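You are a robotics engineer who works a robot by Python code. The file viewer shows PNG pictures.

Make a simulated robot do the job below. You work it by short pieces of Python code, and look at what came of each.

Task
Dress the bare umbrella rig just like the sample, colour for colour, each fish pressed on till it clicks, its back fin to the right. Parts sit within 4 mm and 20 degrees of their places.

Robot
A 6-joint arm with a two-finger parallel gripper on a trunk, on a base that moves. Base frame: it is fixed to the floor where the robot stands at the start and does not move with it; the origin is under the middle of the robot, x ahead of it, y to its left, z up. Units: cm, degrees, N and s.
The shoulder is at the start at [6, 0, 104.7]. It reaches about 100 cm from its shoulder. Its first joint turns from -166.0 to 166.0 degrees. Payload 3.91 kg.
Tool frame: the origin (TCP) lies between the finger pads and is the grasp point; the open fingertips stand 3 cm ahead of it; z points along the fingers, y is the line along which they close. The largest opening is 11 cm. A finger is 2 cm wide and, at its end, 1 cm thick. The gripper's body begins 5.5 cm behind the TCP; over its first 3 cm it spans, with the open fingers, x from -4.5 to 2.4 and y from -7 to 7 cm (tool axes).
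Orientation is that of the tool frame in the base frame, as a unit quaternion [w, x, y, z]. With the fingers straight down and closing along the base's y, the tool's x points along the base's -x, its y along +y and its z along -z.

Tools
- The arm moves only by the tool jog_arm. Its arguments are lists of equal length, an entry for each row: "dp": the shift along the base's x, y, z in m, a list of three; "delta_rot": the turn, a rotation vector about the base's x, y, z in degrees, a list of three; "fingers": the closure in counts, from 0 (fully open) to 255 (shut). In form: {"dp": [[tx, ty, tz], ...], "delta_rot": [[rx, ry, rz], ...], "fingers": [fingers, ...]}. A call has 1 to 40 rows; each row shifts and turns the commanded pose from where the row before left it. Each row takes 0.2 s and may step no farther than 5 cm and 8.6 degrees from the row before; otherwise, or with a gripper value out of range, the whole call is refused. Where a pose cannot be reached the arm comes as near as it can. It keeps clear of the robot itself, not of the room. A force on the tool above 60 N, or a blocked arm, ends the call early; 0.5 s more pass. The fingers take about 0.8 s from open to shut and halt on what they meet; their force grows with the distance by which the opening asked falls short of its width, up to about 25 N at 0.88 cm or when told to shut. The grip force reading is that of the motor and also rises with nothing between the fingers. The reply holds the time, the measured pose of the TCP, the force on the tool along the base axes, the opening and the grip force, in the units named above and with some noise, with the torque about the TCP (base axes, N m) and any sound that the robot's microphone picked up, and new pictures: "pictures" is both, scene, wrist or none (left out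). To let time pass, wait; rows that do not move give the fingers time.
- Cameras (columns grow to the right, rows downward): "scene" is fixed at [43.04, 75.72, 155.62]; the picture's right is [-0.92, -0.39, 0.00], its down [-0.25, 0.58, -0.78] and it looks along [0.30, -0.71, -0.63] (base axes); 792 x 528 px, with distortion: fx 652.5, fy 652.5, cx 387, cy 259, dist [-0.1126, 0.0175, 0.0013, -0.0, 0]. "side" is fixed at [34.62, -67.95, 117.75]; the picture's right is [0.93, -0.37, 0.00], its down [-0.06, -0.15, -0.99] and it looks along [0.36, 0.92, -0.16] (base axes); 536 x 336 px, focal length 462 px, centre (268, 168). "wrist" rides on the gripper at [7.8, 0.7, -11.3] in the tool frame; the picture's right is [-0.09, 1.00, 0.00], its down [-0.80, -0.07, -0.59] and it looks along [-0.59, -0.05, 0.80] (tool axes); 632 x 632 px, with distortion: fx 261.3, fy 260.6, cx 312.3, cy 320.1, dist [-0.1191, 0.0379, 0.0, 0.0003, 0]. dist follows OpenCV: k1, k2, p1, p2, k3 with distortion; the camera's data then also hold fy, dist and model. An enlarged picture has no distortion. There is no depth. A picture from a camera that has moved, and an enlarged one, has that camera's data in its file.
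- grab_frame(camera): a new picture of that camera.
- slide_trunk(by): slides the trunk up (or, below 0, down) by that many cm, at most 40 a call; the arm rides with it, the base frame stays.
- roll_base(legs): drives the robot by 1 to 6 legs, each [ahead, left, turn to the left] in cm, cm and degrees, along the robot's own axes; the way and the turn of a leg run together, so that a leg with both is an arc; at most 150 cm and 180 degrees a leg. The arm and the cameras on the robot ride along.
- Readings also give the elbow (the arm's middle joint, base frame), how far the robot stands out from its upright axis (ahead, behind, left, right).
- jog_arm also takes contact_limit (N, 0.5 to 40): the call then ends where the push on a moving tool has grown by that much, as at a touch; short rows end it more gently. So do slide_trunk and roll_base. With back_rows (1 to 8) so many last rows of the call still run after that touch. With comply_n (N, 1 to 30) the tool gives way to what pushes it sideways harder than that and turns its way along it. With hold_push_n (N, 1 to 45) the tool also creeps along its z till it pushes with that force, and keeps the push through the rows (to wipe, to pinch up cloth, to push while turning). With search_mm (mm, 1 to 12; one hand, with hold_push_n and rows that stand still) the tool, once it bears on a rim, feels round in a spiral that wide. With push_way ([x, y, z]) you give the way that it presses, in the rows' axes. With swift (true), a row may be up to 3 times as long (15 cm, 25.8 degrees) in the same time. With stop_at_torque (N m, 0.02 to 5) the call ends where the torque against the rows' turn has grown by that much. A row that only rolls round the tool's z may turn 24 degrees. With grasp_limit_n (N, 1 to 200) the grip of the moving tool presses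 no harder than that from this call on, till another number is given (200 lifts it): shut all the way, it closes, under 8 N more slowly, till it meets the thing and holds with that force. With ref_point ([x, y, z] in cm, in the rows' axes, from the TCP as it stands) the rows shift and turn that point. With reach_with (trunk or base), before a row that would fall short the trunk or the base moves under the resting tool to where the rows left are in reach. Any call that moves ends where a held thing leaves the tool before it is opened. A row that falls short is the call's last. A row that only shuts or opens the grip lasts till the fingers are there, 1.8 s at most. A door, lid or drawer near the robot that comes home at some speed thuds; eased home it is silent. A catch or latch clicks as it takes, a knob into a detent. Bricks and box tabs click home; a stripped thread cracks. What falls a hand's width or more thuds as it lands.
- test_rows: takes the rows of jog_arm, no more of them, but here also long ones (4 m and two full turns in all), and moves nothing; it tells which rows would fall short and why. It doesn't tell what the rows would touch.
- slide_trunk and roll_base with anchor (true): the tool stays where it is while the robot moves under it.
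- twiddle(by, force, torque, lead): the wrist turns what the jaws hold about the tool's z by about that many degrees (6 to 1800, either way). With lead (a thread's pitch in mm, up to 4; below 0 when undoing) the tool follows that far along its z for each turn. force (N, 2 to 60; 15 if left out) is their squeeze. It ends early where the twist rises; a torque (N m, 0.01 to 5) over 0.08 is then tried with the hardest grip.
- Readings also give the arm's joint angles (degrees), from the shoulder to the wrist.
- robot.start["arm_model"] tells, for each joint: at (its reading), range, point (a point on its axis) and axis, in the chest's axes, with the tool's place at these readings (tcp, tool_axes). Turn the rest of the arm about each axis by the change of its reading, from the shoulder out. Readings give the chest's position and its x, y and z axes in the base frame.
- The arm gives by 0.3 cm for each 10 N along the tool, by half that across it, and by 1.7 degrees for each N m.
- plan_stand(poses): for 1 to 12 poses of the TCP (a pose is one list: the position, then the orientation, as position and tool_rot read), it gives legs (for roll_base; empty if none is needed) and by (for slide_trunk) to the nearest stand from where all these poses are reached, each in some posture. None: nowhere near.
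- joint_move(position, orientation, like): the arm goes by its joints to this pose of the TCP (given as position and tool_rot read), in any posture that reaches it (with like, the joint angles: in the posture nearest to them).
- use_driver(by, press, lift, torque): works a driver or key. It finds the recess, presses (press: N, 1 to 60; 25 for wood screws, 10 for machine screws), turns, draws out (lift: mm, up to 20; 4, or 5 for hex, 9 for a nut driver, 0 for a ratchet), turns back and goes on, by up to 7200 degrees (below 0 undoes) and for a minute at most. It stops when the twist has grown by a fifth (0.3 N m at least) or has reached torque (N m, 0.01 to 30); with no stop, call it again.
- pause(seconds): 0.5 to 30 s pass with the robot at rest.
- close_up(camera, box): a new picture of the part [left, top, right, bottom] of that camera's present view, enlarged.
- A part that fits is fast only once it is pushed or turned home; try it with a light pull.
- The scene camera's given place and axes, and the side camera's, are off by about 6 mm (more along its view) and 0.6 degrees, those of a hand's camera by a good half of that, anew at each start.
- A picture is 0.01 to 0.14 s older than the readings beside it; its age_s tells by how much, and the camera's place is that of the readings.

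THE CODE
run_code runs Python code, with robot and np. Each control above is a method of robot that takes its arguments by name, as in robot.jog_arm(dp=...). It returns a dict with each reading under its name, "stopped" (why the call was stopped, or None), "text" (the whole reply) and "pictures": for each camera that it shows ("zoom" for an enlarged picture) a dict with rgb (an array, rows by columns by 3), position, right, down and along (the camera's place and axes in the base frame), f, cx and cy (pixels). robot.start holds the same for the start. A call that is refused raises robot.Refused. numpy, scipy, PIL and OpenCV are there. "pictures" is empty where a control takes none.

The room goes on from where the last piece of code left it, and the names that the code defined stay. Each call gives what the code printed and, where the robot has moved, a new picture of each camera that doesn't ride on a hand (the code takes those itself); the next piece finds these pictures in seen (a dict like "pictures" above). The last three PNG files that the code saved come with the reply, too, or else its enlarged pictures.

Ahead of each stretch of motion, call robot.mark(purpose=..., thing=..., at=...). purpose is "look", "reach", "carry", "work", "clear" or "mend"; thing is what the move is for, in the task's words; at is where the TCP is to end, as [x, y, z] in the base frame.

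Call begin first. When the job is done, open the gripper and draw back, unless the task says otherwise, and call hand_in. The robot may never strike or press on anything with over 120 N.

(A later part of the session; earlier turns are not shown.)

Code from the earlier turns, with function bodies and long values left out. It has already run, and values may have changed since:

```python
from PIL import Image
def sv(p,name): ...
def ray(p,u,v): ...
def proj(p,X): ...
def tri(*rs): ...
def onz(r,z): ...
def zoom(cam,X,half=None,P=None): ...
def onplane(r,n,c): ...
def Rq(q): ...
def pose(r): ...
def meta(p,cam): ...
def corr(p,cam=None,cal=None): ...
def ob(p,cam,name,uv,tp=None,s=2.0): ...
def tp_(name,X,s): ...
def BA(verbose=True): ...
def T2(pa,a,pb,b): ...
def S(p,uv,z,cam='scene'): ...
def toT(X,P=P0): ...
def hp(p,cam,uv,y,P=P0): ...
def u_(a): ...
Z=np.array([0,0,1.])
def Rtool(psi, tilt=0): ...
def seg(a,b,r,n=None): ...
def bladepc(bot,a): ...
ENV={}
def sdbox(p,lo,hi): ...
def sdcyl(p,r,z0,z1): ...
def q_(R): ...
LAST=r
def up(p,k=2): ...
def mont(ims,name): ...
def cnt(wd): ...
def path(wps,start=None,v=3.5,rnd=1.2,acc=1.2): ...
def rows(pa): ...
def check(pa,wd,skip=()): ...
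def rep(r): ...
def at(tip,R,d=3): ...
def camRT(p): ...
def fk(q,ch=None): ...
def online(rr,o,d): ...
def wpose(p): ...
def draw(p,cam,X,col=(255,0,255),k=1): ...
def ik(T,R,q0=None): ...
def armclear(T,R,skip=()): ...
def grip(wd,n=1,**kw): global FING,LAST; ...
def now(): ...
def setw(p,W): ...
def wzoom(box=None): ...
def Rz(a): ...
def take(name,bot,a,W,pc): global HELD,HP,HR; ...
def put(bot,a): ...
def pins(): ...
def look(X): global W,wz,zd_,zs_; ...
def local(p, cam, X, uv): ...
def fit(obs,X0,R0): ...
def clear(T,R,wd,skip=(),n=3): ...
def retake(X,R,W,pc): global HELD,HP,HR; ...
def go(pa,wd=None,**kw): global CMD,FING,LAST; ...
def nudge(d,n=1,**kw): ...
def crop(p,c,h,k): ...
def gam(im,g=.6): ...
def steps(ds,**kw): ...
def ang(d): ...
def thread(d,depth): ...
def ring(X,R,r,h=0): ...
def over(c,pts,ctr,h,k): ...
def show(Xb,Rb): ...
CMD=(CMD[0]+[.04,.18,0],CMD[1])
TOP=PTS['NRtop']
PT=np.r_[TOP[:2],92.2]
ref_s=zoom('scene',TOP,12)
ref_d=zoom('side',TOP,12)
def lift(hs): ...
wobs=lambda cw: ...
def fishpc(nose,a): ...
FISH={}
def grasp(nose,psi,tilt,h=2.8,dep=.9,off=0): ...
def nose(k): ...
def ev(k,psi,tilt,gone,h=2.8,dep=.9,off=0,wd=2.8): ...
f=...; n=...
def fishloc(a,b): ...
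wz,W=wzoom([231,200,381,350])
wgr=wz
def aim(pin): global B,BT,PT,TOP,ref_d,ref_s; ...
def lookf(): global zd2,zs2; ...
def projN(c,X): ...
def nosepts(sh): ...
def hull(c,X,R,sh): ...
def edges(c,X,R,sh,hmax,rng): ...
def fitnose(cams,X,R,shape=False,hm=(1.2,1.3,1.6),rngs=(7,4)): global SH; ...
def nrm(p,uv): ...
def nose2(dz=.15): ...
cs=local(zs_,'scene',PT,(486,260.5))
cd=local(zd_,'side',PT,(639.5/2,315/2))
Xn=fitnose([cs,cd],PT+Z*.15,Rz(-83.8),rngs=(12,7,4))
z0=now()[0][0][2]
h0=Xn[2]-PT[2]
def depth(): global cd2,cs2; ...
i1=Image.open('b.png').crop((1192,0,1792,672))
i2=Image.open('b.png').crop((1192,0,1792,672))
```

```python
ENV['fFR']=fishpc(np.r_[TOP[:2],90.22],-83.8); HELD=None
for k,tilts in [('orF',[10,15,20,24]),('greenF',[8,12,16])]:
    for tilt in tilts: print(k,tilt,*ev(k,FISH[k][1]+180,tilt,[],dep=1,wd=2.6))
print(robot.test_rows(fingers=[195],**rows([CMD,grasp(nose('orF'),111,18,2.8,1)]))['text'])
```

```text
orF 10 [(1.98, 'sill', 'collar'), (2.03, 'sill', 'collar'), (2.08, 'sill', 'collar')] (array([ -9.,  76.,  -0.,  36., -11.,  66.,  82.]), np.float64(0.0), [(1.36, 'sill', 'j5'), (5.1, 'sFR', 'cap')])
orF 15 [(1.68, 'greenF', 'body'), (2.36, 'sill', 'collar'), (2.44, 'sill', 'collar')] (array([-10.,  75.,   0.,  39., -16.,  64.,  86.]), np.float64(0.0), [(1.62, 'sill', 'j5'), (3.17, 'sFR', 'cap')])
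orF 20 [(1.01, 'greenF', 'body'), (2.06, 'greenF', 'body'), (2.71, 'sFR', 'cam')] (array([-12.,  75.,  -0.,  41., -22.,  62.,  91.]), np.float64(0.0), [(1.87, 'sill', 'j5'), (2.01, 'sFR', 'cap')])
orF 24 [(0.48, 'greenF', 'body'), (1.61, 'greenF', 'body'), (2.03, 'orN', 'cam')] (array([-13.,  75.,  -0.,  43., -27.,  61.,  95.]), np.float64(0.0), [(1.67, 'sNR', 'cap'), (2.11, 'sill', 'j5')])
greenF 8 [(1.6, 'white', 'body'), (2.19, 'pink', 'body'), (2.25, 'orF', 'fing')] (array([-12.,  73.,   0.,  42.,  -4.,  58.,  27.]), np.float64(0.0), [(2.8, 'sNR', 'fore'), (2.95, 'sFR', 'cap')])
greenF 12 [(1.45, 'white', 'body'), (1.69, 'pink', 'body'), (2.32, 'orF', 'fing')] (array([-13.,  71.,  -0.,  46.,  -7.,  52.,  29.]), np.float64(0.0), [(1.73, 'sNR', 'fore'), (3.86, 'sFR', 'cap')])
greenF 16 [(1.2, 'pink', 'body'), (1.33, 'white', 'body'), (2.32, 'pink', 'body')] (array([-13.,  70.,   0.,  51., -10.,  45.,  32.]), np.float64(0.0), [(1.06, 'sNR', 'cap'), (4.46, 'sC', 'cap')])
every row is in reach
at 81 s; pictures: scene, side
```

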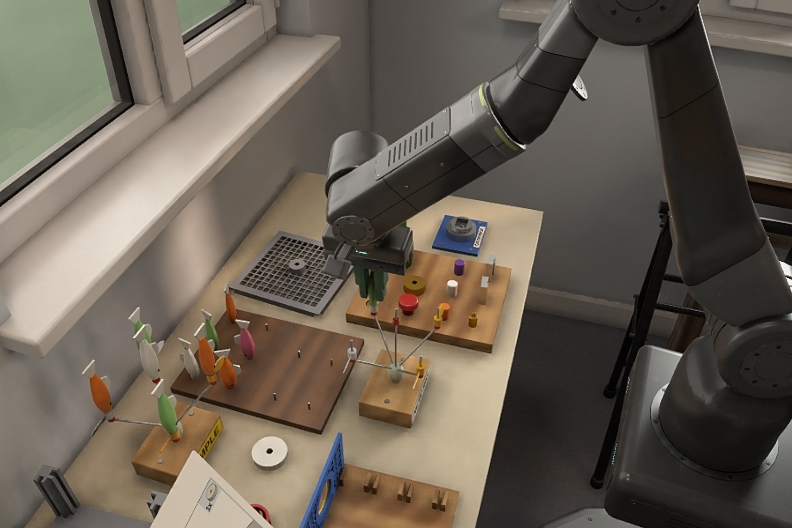

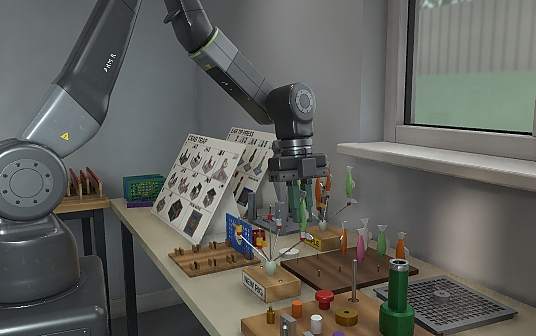

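```python
def acheck(pa,skip=()):
    return sorted((*armclear(*p,skip)[2][0],i) for i,p in enumerate(pa))[:2]
k='orF'; psi=FISH[k][1]+180; o=np.array([.15,.08,0]); G=grasp(nose(k)+o,psi,15,2.8,1.0); ty=u_(psi-90); tx=u_(psi)
pa=path([(CMD[0]+Z*8.5,CMD[1]),(CMD[0]+[6,0,8],Rtool(102,12)),(G[0]+Z*12-ty*7+tx*1.5,G[1]),(G[0]+Z*7.8-ty*2+tx*1.6,G[1]),(G[0]+Z*5.8-ty*.3+tx*.9,G[1]),(G[0]+Z*3,G[1])],start=CMD,rnd=.9,acc=.7); ck=check(pa,2.8); print(ck,acheck(pa))
```

```text
(17, [(0.47, 'fFR', 'tip', 0), (0.48, 'orF', 'tip', 13), (0.85, 'sill', 'body', 13), (1.15, 'pinFR', 'tip', 0), (2.28, 'bFR', 'tip', 0)]) [(2.52, 'sill', 'j5', 17), (2.71, 'sill', 'j5', 16)]
at 81 s; pictures: none, as the robot has not moved
```

```python
pa=path([(CMD[0]+Z*8.5,CMD[1]),(CMD[0]+[6,0,8],Rtool(102,12)),(G[0]+Z*12-ty*7+tx*1.5,G[1]),(G[0]+Z*8-ty*2.4+tx*1.8,G[1]),(G[0]+Z*5.8-ty*.9+tx*1.1,G[1]),(G[0]+Z*3-ty*.2,G[1])],start=CMD,rnd=.8,acc=.5); ck=check(pa,4); print(ck,acheck(pa))
def lookp():
    global wz,W,n,f
    wz,W=wzoom([231,200,381,350]); n=nose(k); f=u_(FISH[k][1])
    mont([wz,zoom('side',W[0]+Z*10,3)],'a.png')
if ck[1][0][0]>.6:
    robot.mark(purpose='clear',thing='green fish',at=list(CMD[0]+Z*8.5)); grip(4)
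    robot.mark(purpose='reach',thing='orange fish',at=list(G[0])); go(pa); lookp()
```

```text
(19, [(0.64, 'orF', 'tip', 14), (1.07, 'fFR', 'tip', 0), (1.22, 'sill', 'body', 14), (1.75, 'pinFR', 'tip', 0), (2.56, 'bFR', 'tip', 0)]) [(2.68, 'sill', 'j5', 19), (2.83, 'sill', 'j5', 18)]
{'stopped': None, 'time': 82.0, 'position': [72.89, 12.87, 94.98], 'contact_force': [-1.1, 0.6, -0.2], 'torque': [-0.03, 0.0, 0.01], 'gripper_width': 3.98, 'grip_force': 0.1, 'joint angles': [-11.8, 38.6, 0.0, 92.1, -13.1, 50.9, 104.1]} {'mean force': [-0.45, 0.16, -0.4], "joints allow a turn about the tool's z of": [60.0, -270.0]}
{'stopped': None, 'time': 86.1, 'position': [98.08, 14.43, 85.98], 'contact_force': [-0.3, 0.3, -0.1], 'torque': [-0.01, 0.0, -0.01], 'gripper_width': 3.98, 'grip_force': 0.1, 'joint angles': [-10.1, 72.2, 0.0, 40.0, -16.0, 65.4, 85.6]} {"joints allow a turn about the tool's z of": [80.0, -250.0]}
reading-cmd [-0.1  -0.15  0.07] [ 0.26 -0.2  -0.09]
at 86 s; pictures: scene, side, a.png
```

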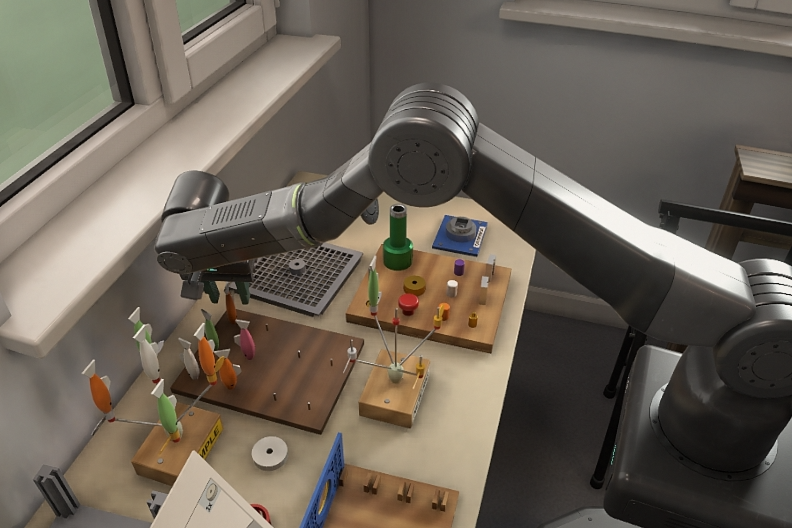

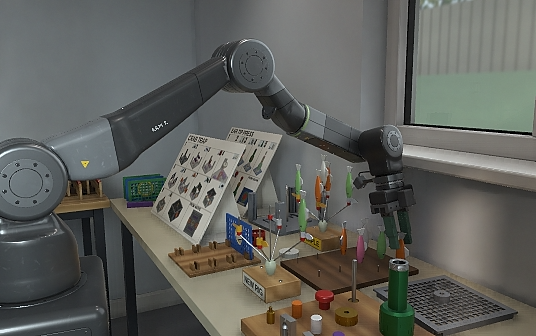

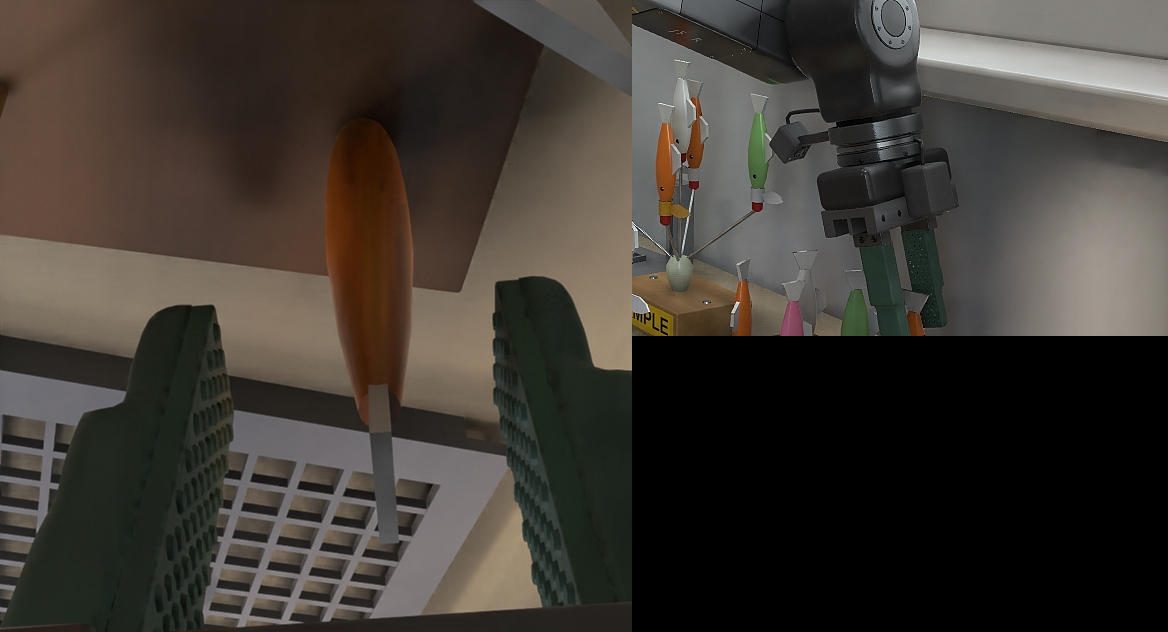

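```python
c=fishloc((380,432),(389,543)); print(nose(k)+o)
def down(tilt,w0,h=2.8,dep=1.0):
    global G,wz,W,wgr
    G=grasp(c,psi,tilt,h,dep); pa=path([(G[0]+Z*1.5,G[1]),G],start=CMD,v=1,acc=.5,rnd=.1)+[G]
    go(pa,list(np.maximum(np.linspace(w0,1.8,len(pa)-1),2.5)) if w0>2.8 else None)
    if not LAST['stopped'] and np.abs(LAST['contact_force']).max()<3: grip(0)
    wz,W=wzoom([231,200,381,350]); wgr=wz; mont([wz,zoom('side',c+Z*4,6)],'a.png')
down(15,4)
```

```text
tail [98.52 14.42 86.2 ] -69.2768119624237 2.2879631756412206
[98.5  14.22 78.19]
{'stopped': None, 'time': 87.6, 'position': [98.3, 14.62, 82.98], 'contact_force': [-0.1, -0.4, 0.6], 'torque': [0.02, 0.0, -0.01], 'gripper_width': 2.48, 'grip_force': 0.1, 'joint angles': [-10.4, 75.3, 0.0, 38.8, -16.3, 63.9, 86.4]} {"joints allow a turn about the tool's z of": [80.0, -250.0]}
reading-cmd [-0.13 -0.18 -0.02] [ 0.12 -0.05 -0.07]
{'stopped': None, 'time': 88.4, 'position': [98.3, 14.61, 82.98], 'contact_force': [-0.2, 1.0, -1.0], 'torque': [-0.02, -0.02, -0.03], 'gripper_width': 1.3, 'grip_force': 25.0, 'joint angles': [-10.4, 75.3, 0.0, 38.7, -16.3, 64.0, 86.3]} {'mean force': [-0.32, 0.14, 0.25], "joints allow a turn about the tool's z of": [80.0, -250.0]}
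at 88 s; pictures: scene, side, a.png
```

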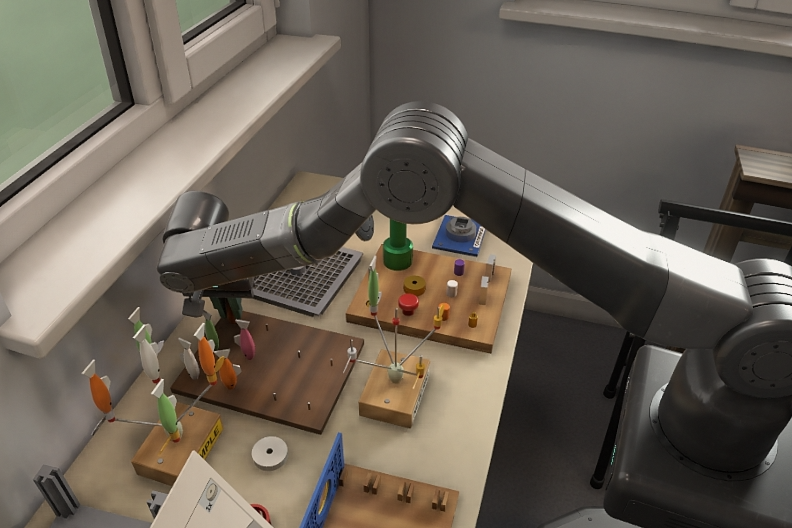

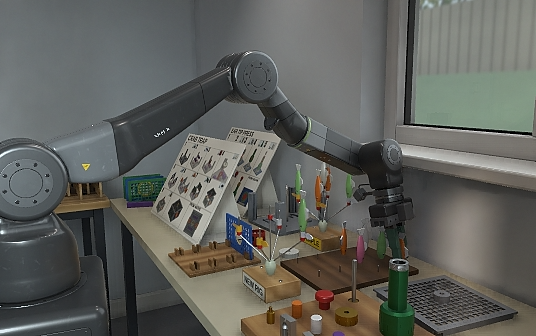

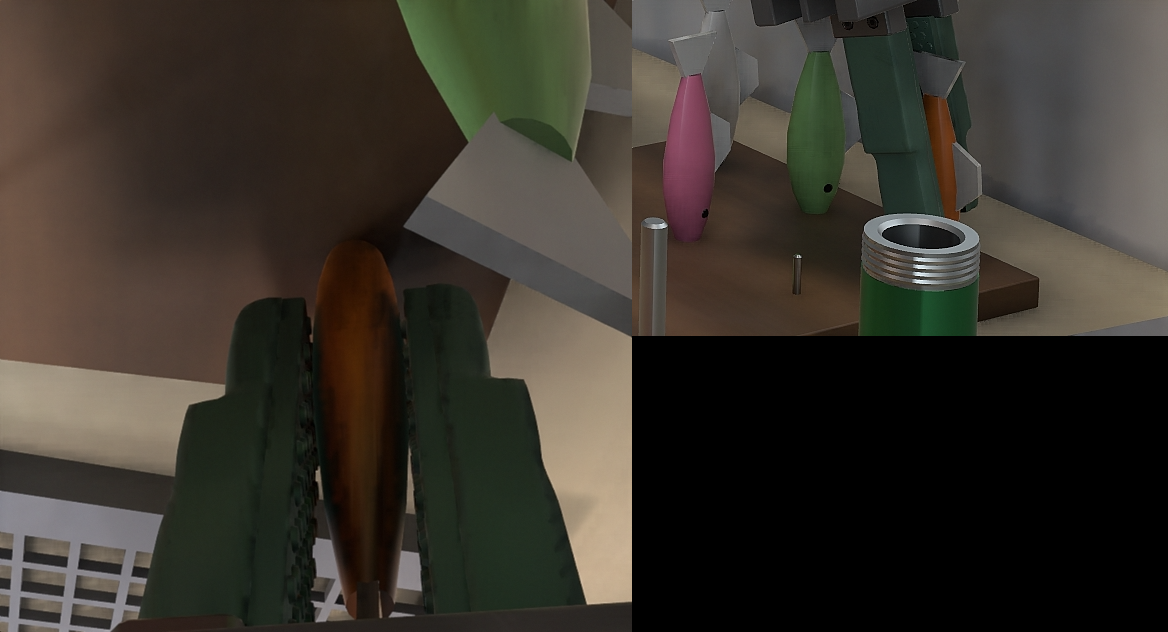

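```python
take(k,c,FISH[k][1],CMD,fishpc); ENV['tp_'+k]=seg(nose(k),nose(k)+Z*1.5,.15); ENV['tp_greenN']=seg(nose('greenN'),nose('greenN')+Z*1.5,.15)
aim('FL')
e=put(PT+Z*.55+[.08,.23,0],-83.8)
p0=lift([0,.25,.75,1.5,2.3])
pa=p0[:-1]+path([(CMD[0]+Z*3.3,CMD[1]),(CMD[0]+[-4,-1.5,6],CMD[1]),(CMD[0]+[-10,0,15],CMD[1]),(e[0]+[5,0,3],e[1]),(e[0]+[0,0,2.5],e[1]),e],start=p0[-1],rnd=1.0); ck=check(pa,1.4); print(ck,acheck(pa), clear(e[0]-Z*2.6,e[1],3))
robot.mark(purpose='carry',thing='orange fish',at=list(e[0]-Z*2.6))
if min(x[0] for x in ck[1] if x[1] not in('tp_'+k,'pinFL'))>.8:
    go(pa+[pa[-1]]); look(TOP); mont([ref_s,ref_d],'c.png')
```

```text
in hand [0.72 0.   4.7 ]
(18, [(-0.01, 'tp_orF', 'held', 0), (0.44, 'tp_orF', 'tip', 0), (0.49, 'pinFL', 'held', 17), (1.6, 'greenF', 'body', 0), (2.17, 'sill', 'collar', 3)]) [(1.42, 'sill', 'j5', 0), (1.44, 'sill', 'j5', 1)] [(1.25, 'pinFL', 'tip'), (2.07, 'bFL', 'tip'), (3.87, 'pinC', 'tip')]
{'stopped': None, 'time': 92.5, 'position': [72.03, 22.48, 97.49], 'contact_force': [0.3, 0.1, 0.1], 'torque': [-0.01, 0.02, 0.0], 'gripper_width': 1.3, 'grip_force': 24.6, 'joint angles': [-24.7, 37.5, 0.0, 90.1, -16.9, 58.2, 118.5]} {"joints allow a turn about the tool's z of": [50.0, -290.0]}
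reading-cmd [-0.15 -0.15  0.02] [-0.12 -0.25 -0.26]
held bottom [71.99 21.95 92.77] target [72.04 21.88 92.13]
at 93 s; pictures: scene, side, a.png, b.png, c.png
```

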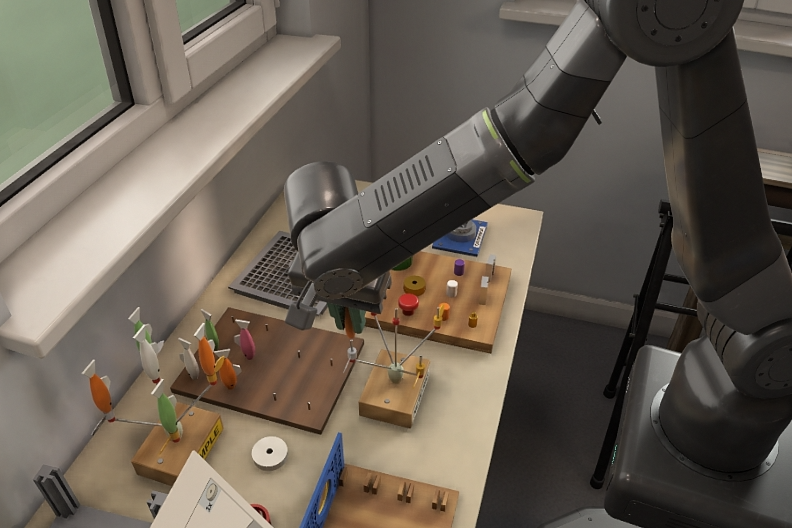

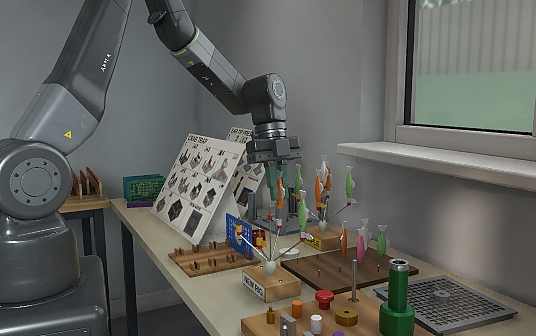

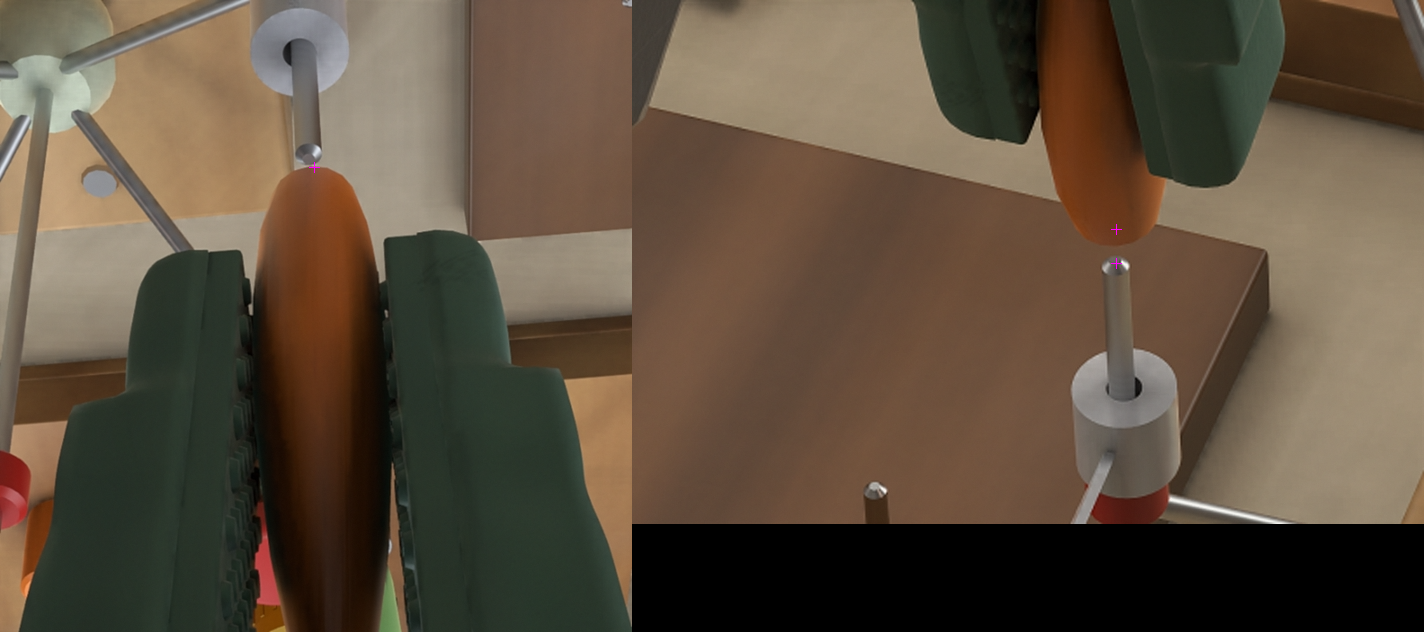

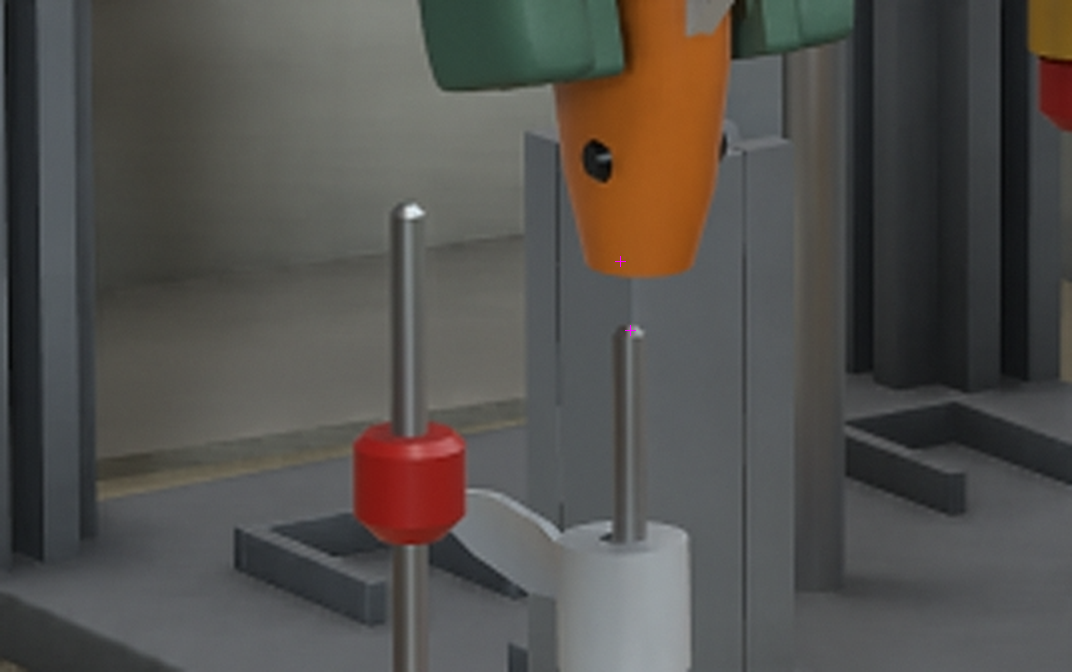

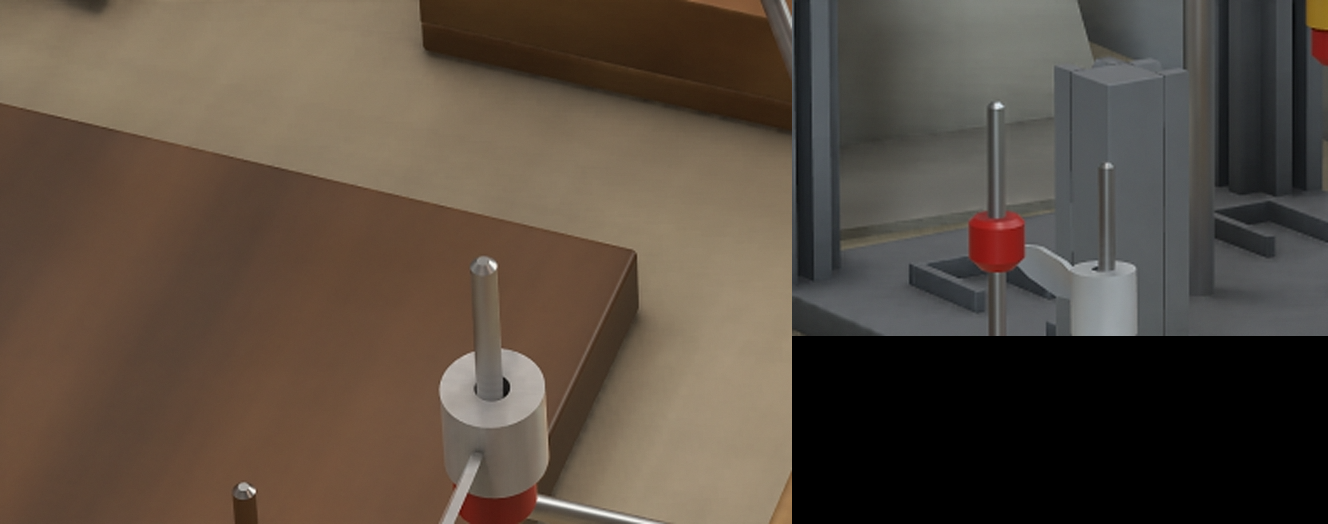

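```python
UV=((483,261),(628.5/2,323/2))
def cams(): 
    global cs,cd
    cs=local(zs_,'scene',PT,UV[0]); cd=local(zd_,'side',PT,UV[1])
cams(); cw=local(wz,'wrist',PT,(309,158.5))
X0,er=tri(ray(cs,1111-632,216),ray(cd,639/2,264/2),ray(cw,316,198)); print(X0-PT,er)
Xn=fitnose([cs,cd,cw],X0,Rz(-83.8))
nose2(.2); cams(); Xn=fitnose([cs,cd],PT+Z*.25,Rz(-83.8),rngs=(12,7,4))
```

```text
[ 0.07 -0.11  0.58] [0.01 0.01 0.01]
nose-pin [0.037, -0.157, 0.583] shape [0.48 0.47 1.03 0.62 1.16 0.75] med 0.3422775367606423 [61, 59, 78]
{'stopped': None, 'time': 93.3, 'position': [71.99, 22.6, 97.01], 'contact_force': [-0.4, -0.8, 0.8], 'torque': [0.0, -0.02, 0.02], 'gripper_width': 1.3, 'grip_force': 25.1, 'joint angles': [-25.1, 38.0, 0.0, 90.3, -17.0, 57.6, 119.0]} {"joints allow a turn about the tool's z of": [50.0, -290.0]}
reading-cmd [-0.13 -0.13 -0.05] [-0.11 -0.22 -0.2 ]
held bottom [71.97 22.13 92.32] target [72.04 21.88 92.13]
nose-pin [-0.013, 0.127, 0.172] shape [0.48 0.47 1.03 0.62 1.16 0.75] med 0.4577533617875247 [61, 59]
at 93 s; pictures: scene, side, b.png, a.png
```

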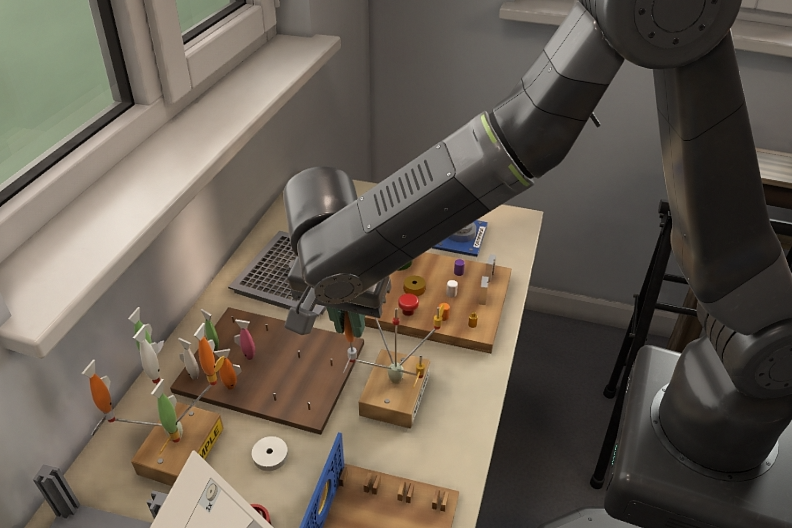

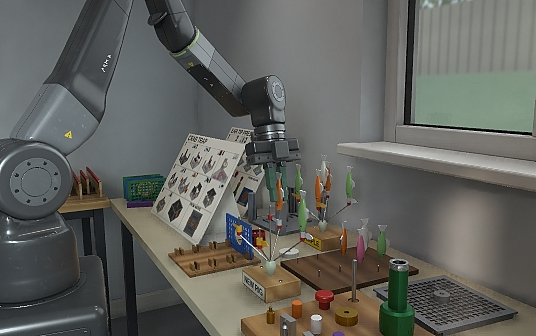

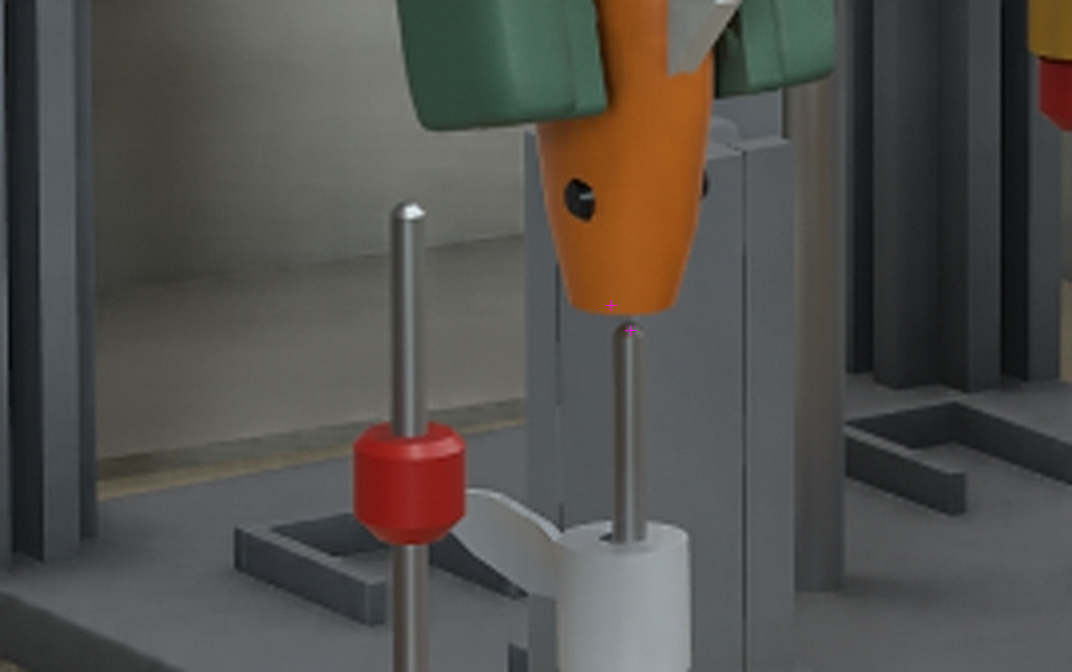

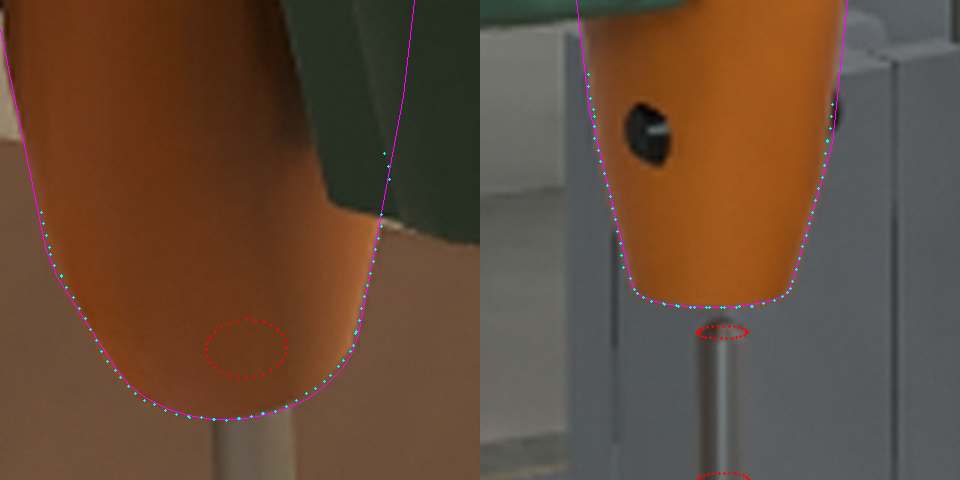

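```python
def slide(dx,dy):
    global z0,h0
    z0=now()[0][0][2]; h0=Xn[2]-PT[2]; rest=2.0+h0-.62
    steps([[dx,dy,-.02],[0,0,-.05],[0,0,-.1],[0,0,-.17],[0,0,-.28]]+[[0,0,-rest/5]]*5,contact_limit=5); return depth()
h=slide(.015,-.1)
```

```text
{'stopped': None, 'time': 95.8, 'position': [71.99, 22.64, 95.13], 'contact_force': [0.0, -3.2, 2.0], 'torque': [-0.12, -0.02, -0.01], 'gripper_width': 1.3, 'grip_force': 24.9, 'joint angles': [-25.0, 40.0, 0.0, 91.2, -17.7, 55.0, 120.1]} {"joints allow a turn about the tool's z of": [50.0, -290.0]}
reading-cmd [-0.13 -0.01  0.16] [-0.18 -0.23 -0.27]
nose rel tip by readings -1.7915805823701163
at 96 s; pictures: scene, side, b.png
```

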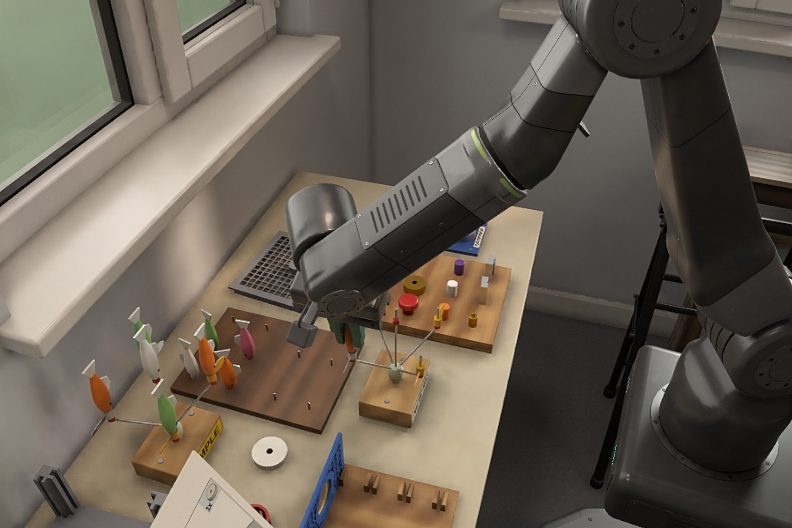

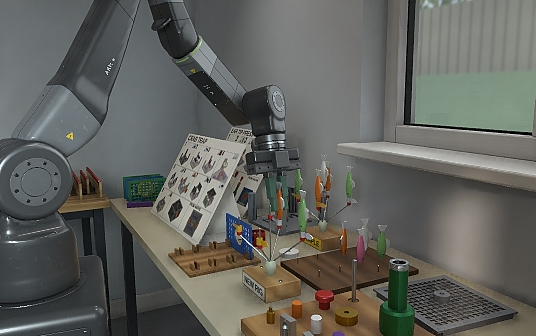

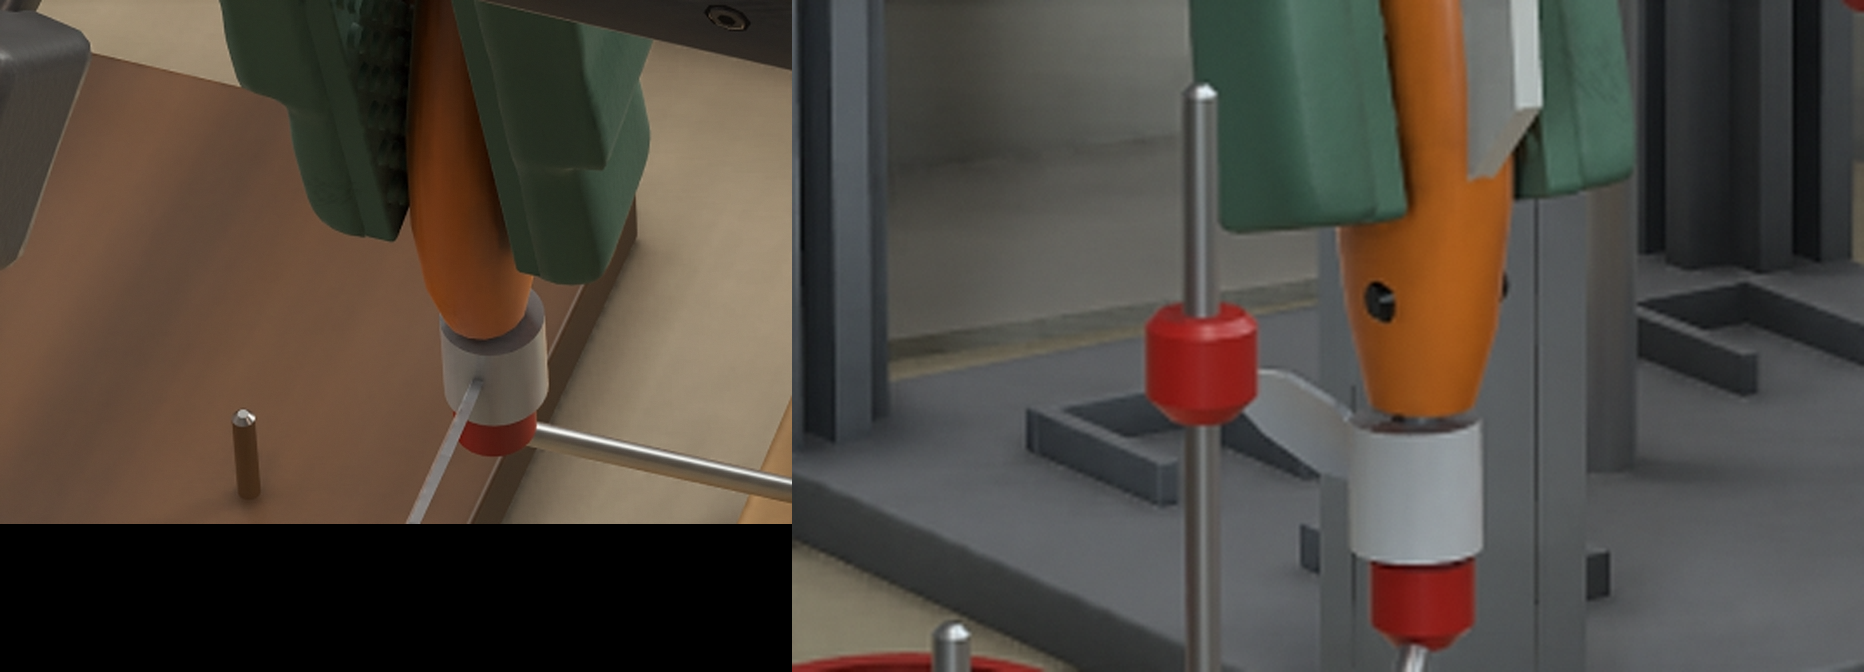

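```python
robot.mark(purpose='work',thing='orange fish',at=list(CMD[0]-Z*.2))
steps([[0,-.08,-.12],[0,0,-.12],[0,0,0],[0,0,0]]); depth()
```

```text
{'stopped': None, 'time': 96.7, 'position': [72.07, 22.57, 94.97], 'contact_force': [0.3, -1.1, 4.6], 'torque': [0.0, 0.07, 0.02], 'gripper_width': 1.3, 'grip_force': 25.2, 'joint angles': [-24.9, 40.0, 0.0, 91.2, -17.6, 54.8, 119.9]} {'mean force': [0.26, -1.63, 4.89], "joints allow a turn about the tool's z of": [50.0, -290.0], 'heard': 'snap'}
reading-cmd [-0.06 -0.05  0.28] [-0.12 -0.19 -0.24]
nose rel tip by readings -1.9183040520359071
at 97 s; pictures: scene, side, b.png
```

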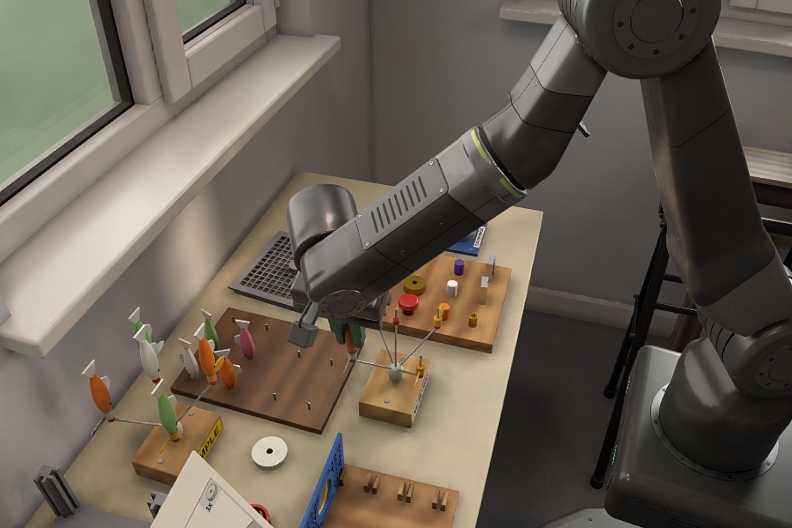

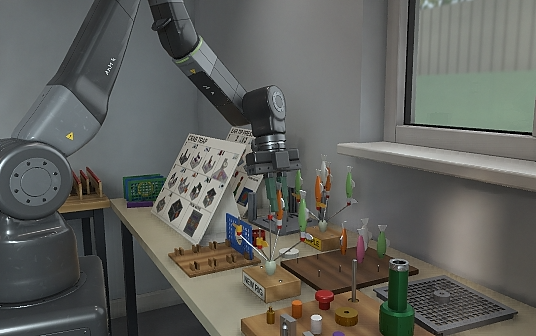

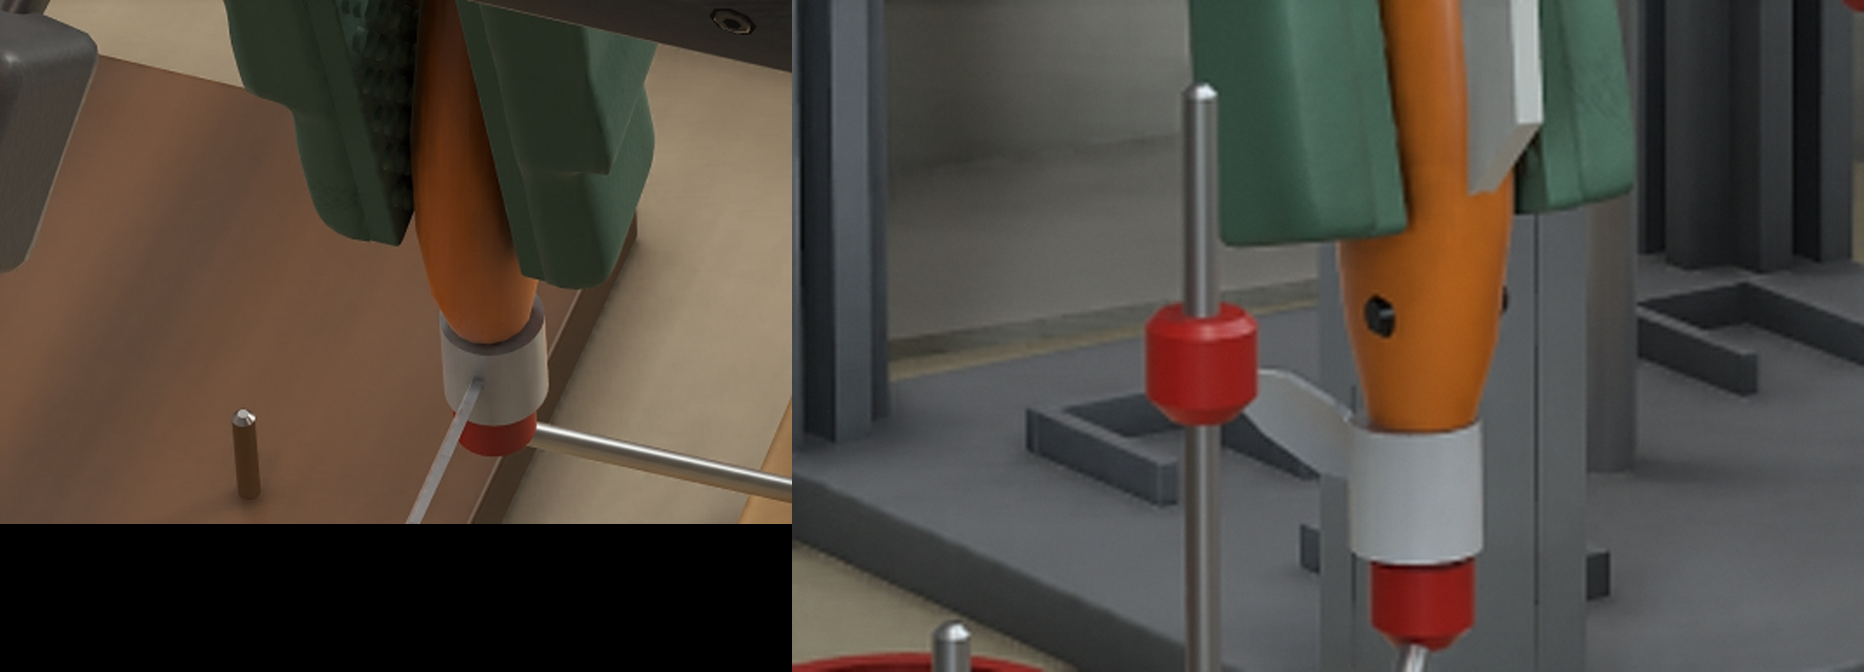

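```python
steps([[0,-.03,.2],[0,0,.13],[0,0,0],[0,0,0]]); depth()
ENV['fFL']=fishpc(np.r_[TOP[:2],90.22],-83.8); HELD=None
k='greenF'; psi=FISH[k][1]+180; o=np.array([.15,.15,0]); G=grasp(nose(k)+o,psi,10,2.8,1.0); ty=u_(psi-90); tx=u_(psi)
pa=path([(CMD[0]+Z*8.5,CMD[1]),(CMD[0]+[7,-2,8],Rtool(135,12)),(G[0]+Z*13+tx*4-ty*1.5,G[1]),(G[0]+Z*8+tx*.5,G[1]),(G[0]+Z*3,G[1])],start=CMD,rnd=1.2,acc=.7); ck=check(pa,3); print(ck,acheck(pa))
```

```text
{'stopped': None, 'time': 97.6, 'position': [72.08, 22.56, 94.97], 'contact_force': [-1.3, 2.3, -3.6], 'torque': [0.09, 0.04, 0.02], 'gripper_width': 1.3, 'grip_force': 25.1, 'joint angles': [-24.8, 40.0, 0.0, 91.3, -17.4, 54.8, 119.7]} {'mean force': [-1.43, 1.66, -3.17], "joints allow a turn about the tool's z of": [50.0, -290.0]}
reading-cmd [-0.05 -0.03 -0.05] [ 0.06 -0.09 -0.21]
nose rel tip by readings -1.9140201075979775
(21, [(0.59, 'fFL', 'tip', 0), (0.68, 'greenF', 'tip', 20), (1.28, 'pinFL', 'tip', 0), (2.28, 'sill', 'box', 17), (2.3, 'bFL', 'tip', 0)]) [(4.38, 'sill', 'j5', 21), (4.51, 'sill', 'j5', 20)]
at 98 s; pictures: scene, side, b.png
```

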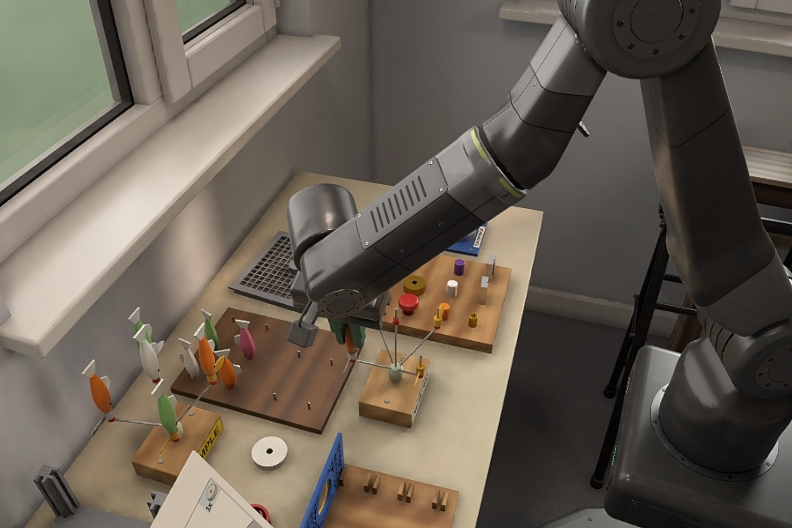

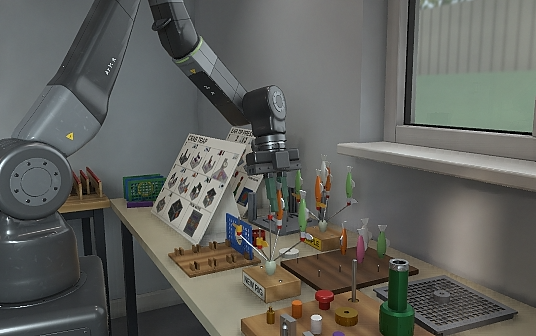

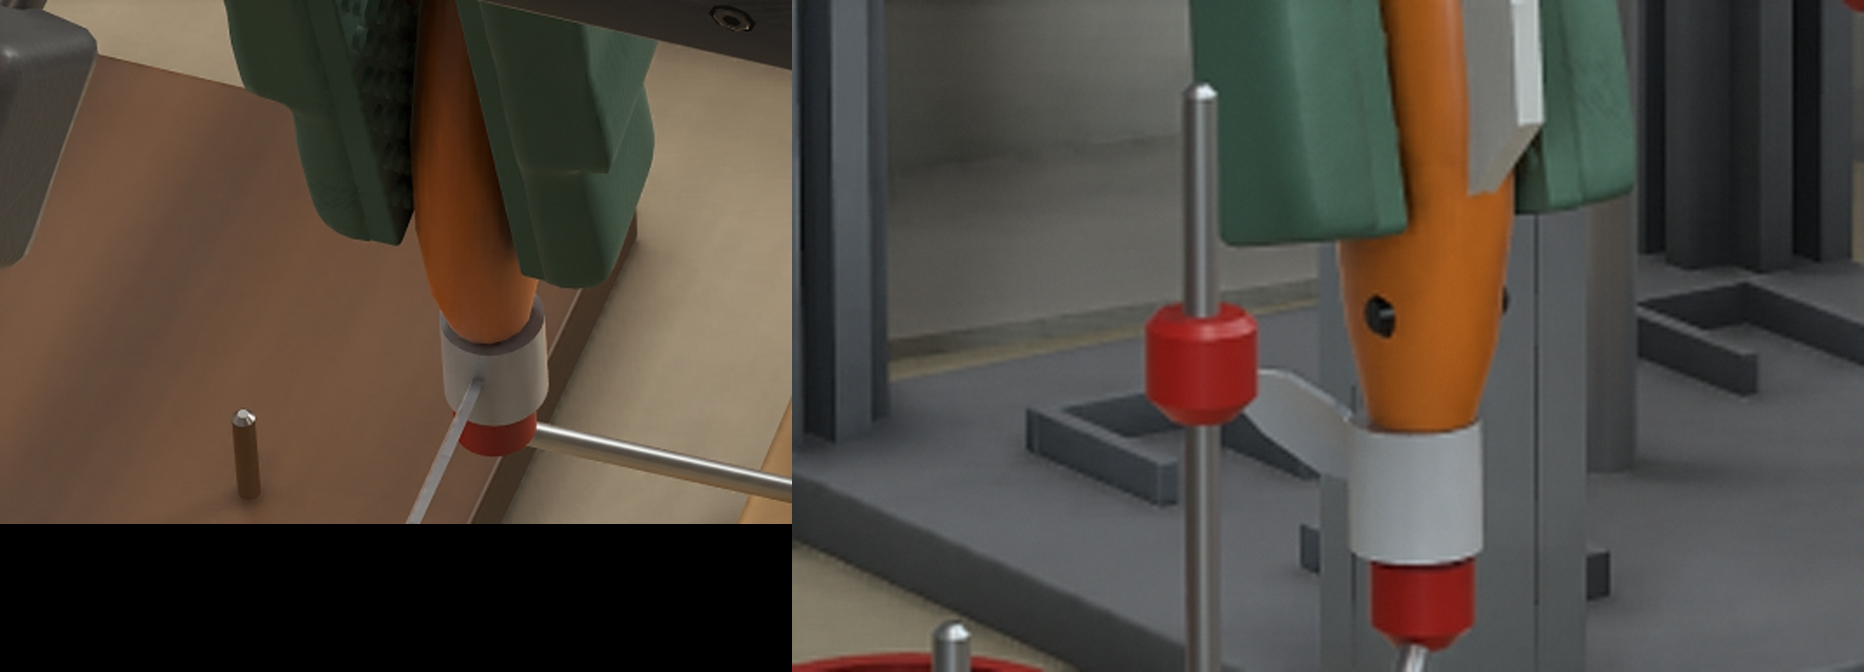

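```python
robot.mark(purpose='clear',thing='orange fish',at=list(CMD[0]+Z*8.5)); grip(3)
robot.mark(purpose='reach',thing='green fish',at=list(G[0])); go(pa); lookp()
print(ev(k,psi,10,[],dep=1,wd=2.6))
```

```text
{'stopped': None, 'time': 98.8, 'position': [72.13, 22.44, 94.99], 'contact_force': [0.3, 0.3, -0.7], 'torque': [0.01, -0.01, 0.01], 'gripper_width': 3.0, 'grip_force': 0.1, 'joint angles': [-24.7, 40.0, 0.0, 91.1, -17.5, 54.9, 119.7]} {'mean force': [-1.01, 0.65, -0.1], "joints allow a turn about the tool's z of": [50.0, -290.0]}
{'stopped': None, 'time': 103.3, 'position': [97.48, 20.43, 86.03], 'contact_force': [0.5, -1.2, -0.2], 'torque': [-0.04, 0.01, -0.02], 'gripper_width': 3.0, 'grip_force': 0.1, 'joint angles': [-12.2, 69.0, 0.0, 44.4, -4.9, 57.5, 27.7]} {"joints allow a turn about the tool's z of": [140.0, -200.0]}
reading-cmd [-0.1  -0.25  0.1 ] [ 0.2  -0.01  0.02]
([(1.52, 'white', 'body'), (1.94, 'pink', 'body'), (2.7, 'white', 'body')], (array([-12.,  72.,  -0.,  44.,  -5.,  55.,  28.]), np.float64(0.0), [(2.25, 'sNR', 'fore'), (3.34, 'sFR', 'cap')]))
at 103 s; pictures: scene, side, a.png
```

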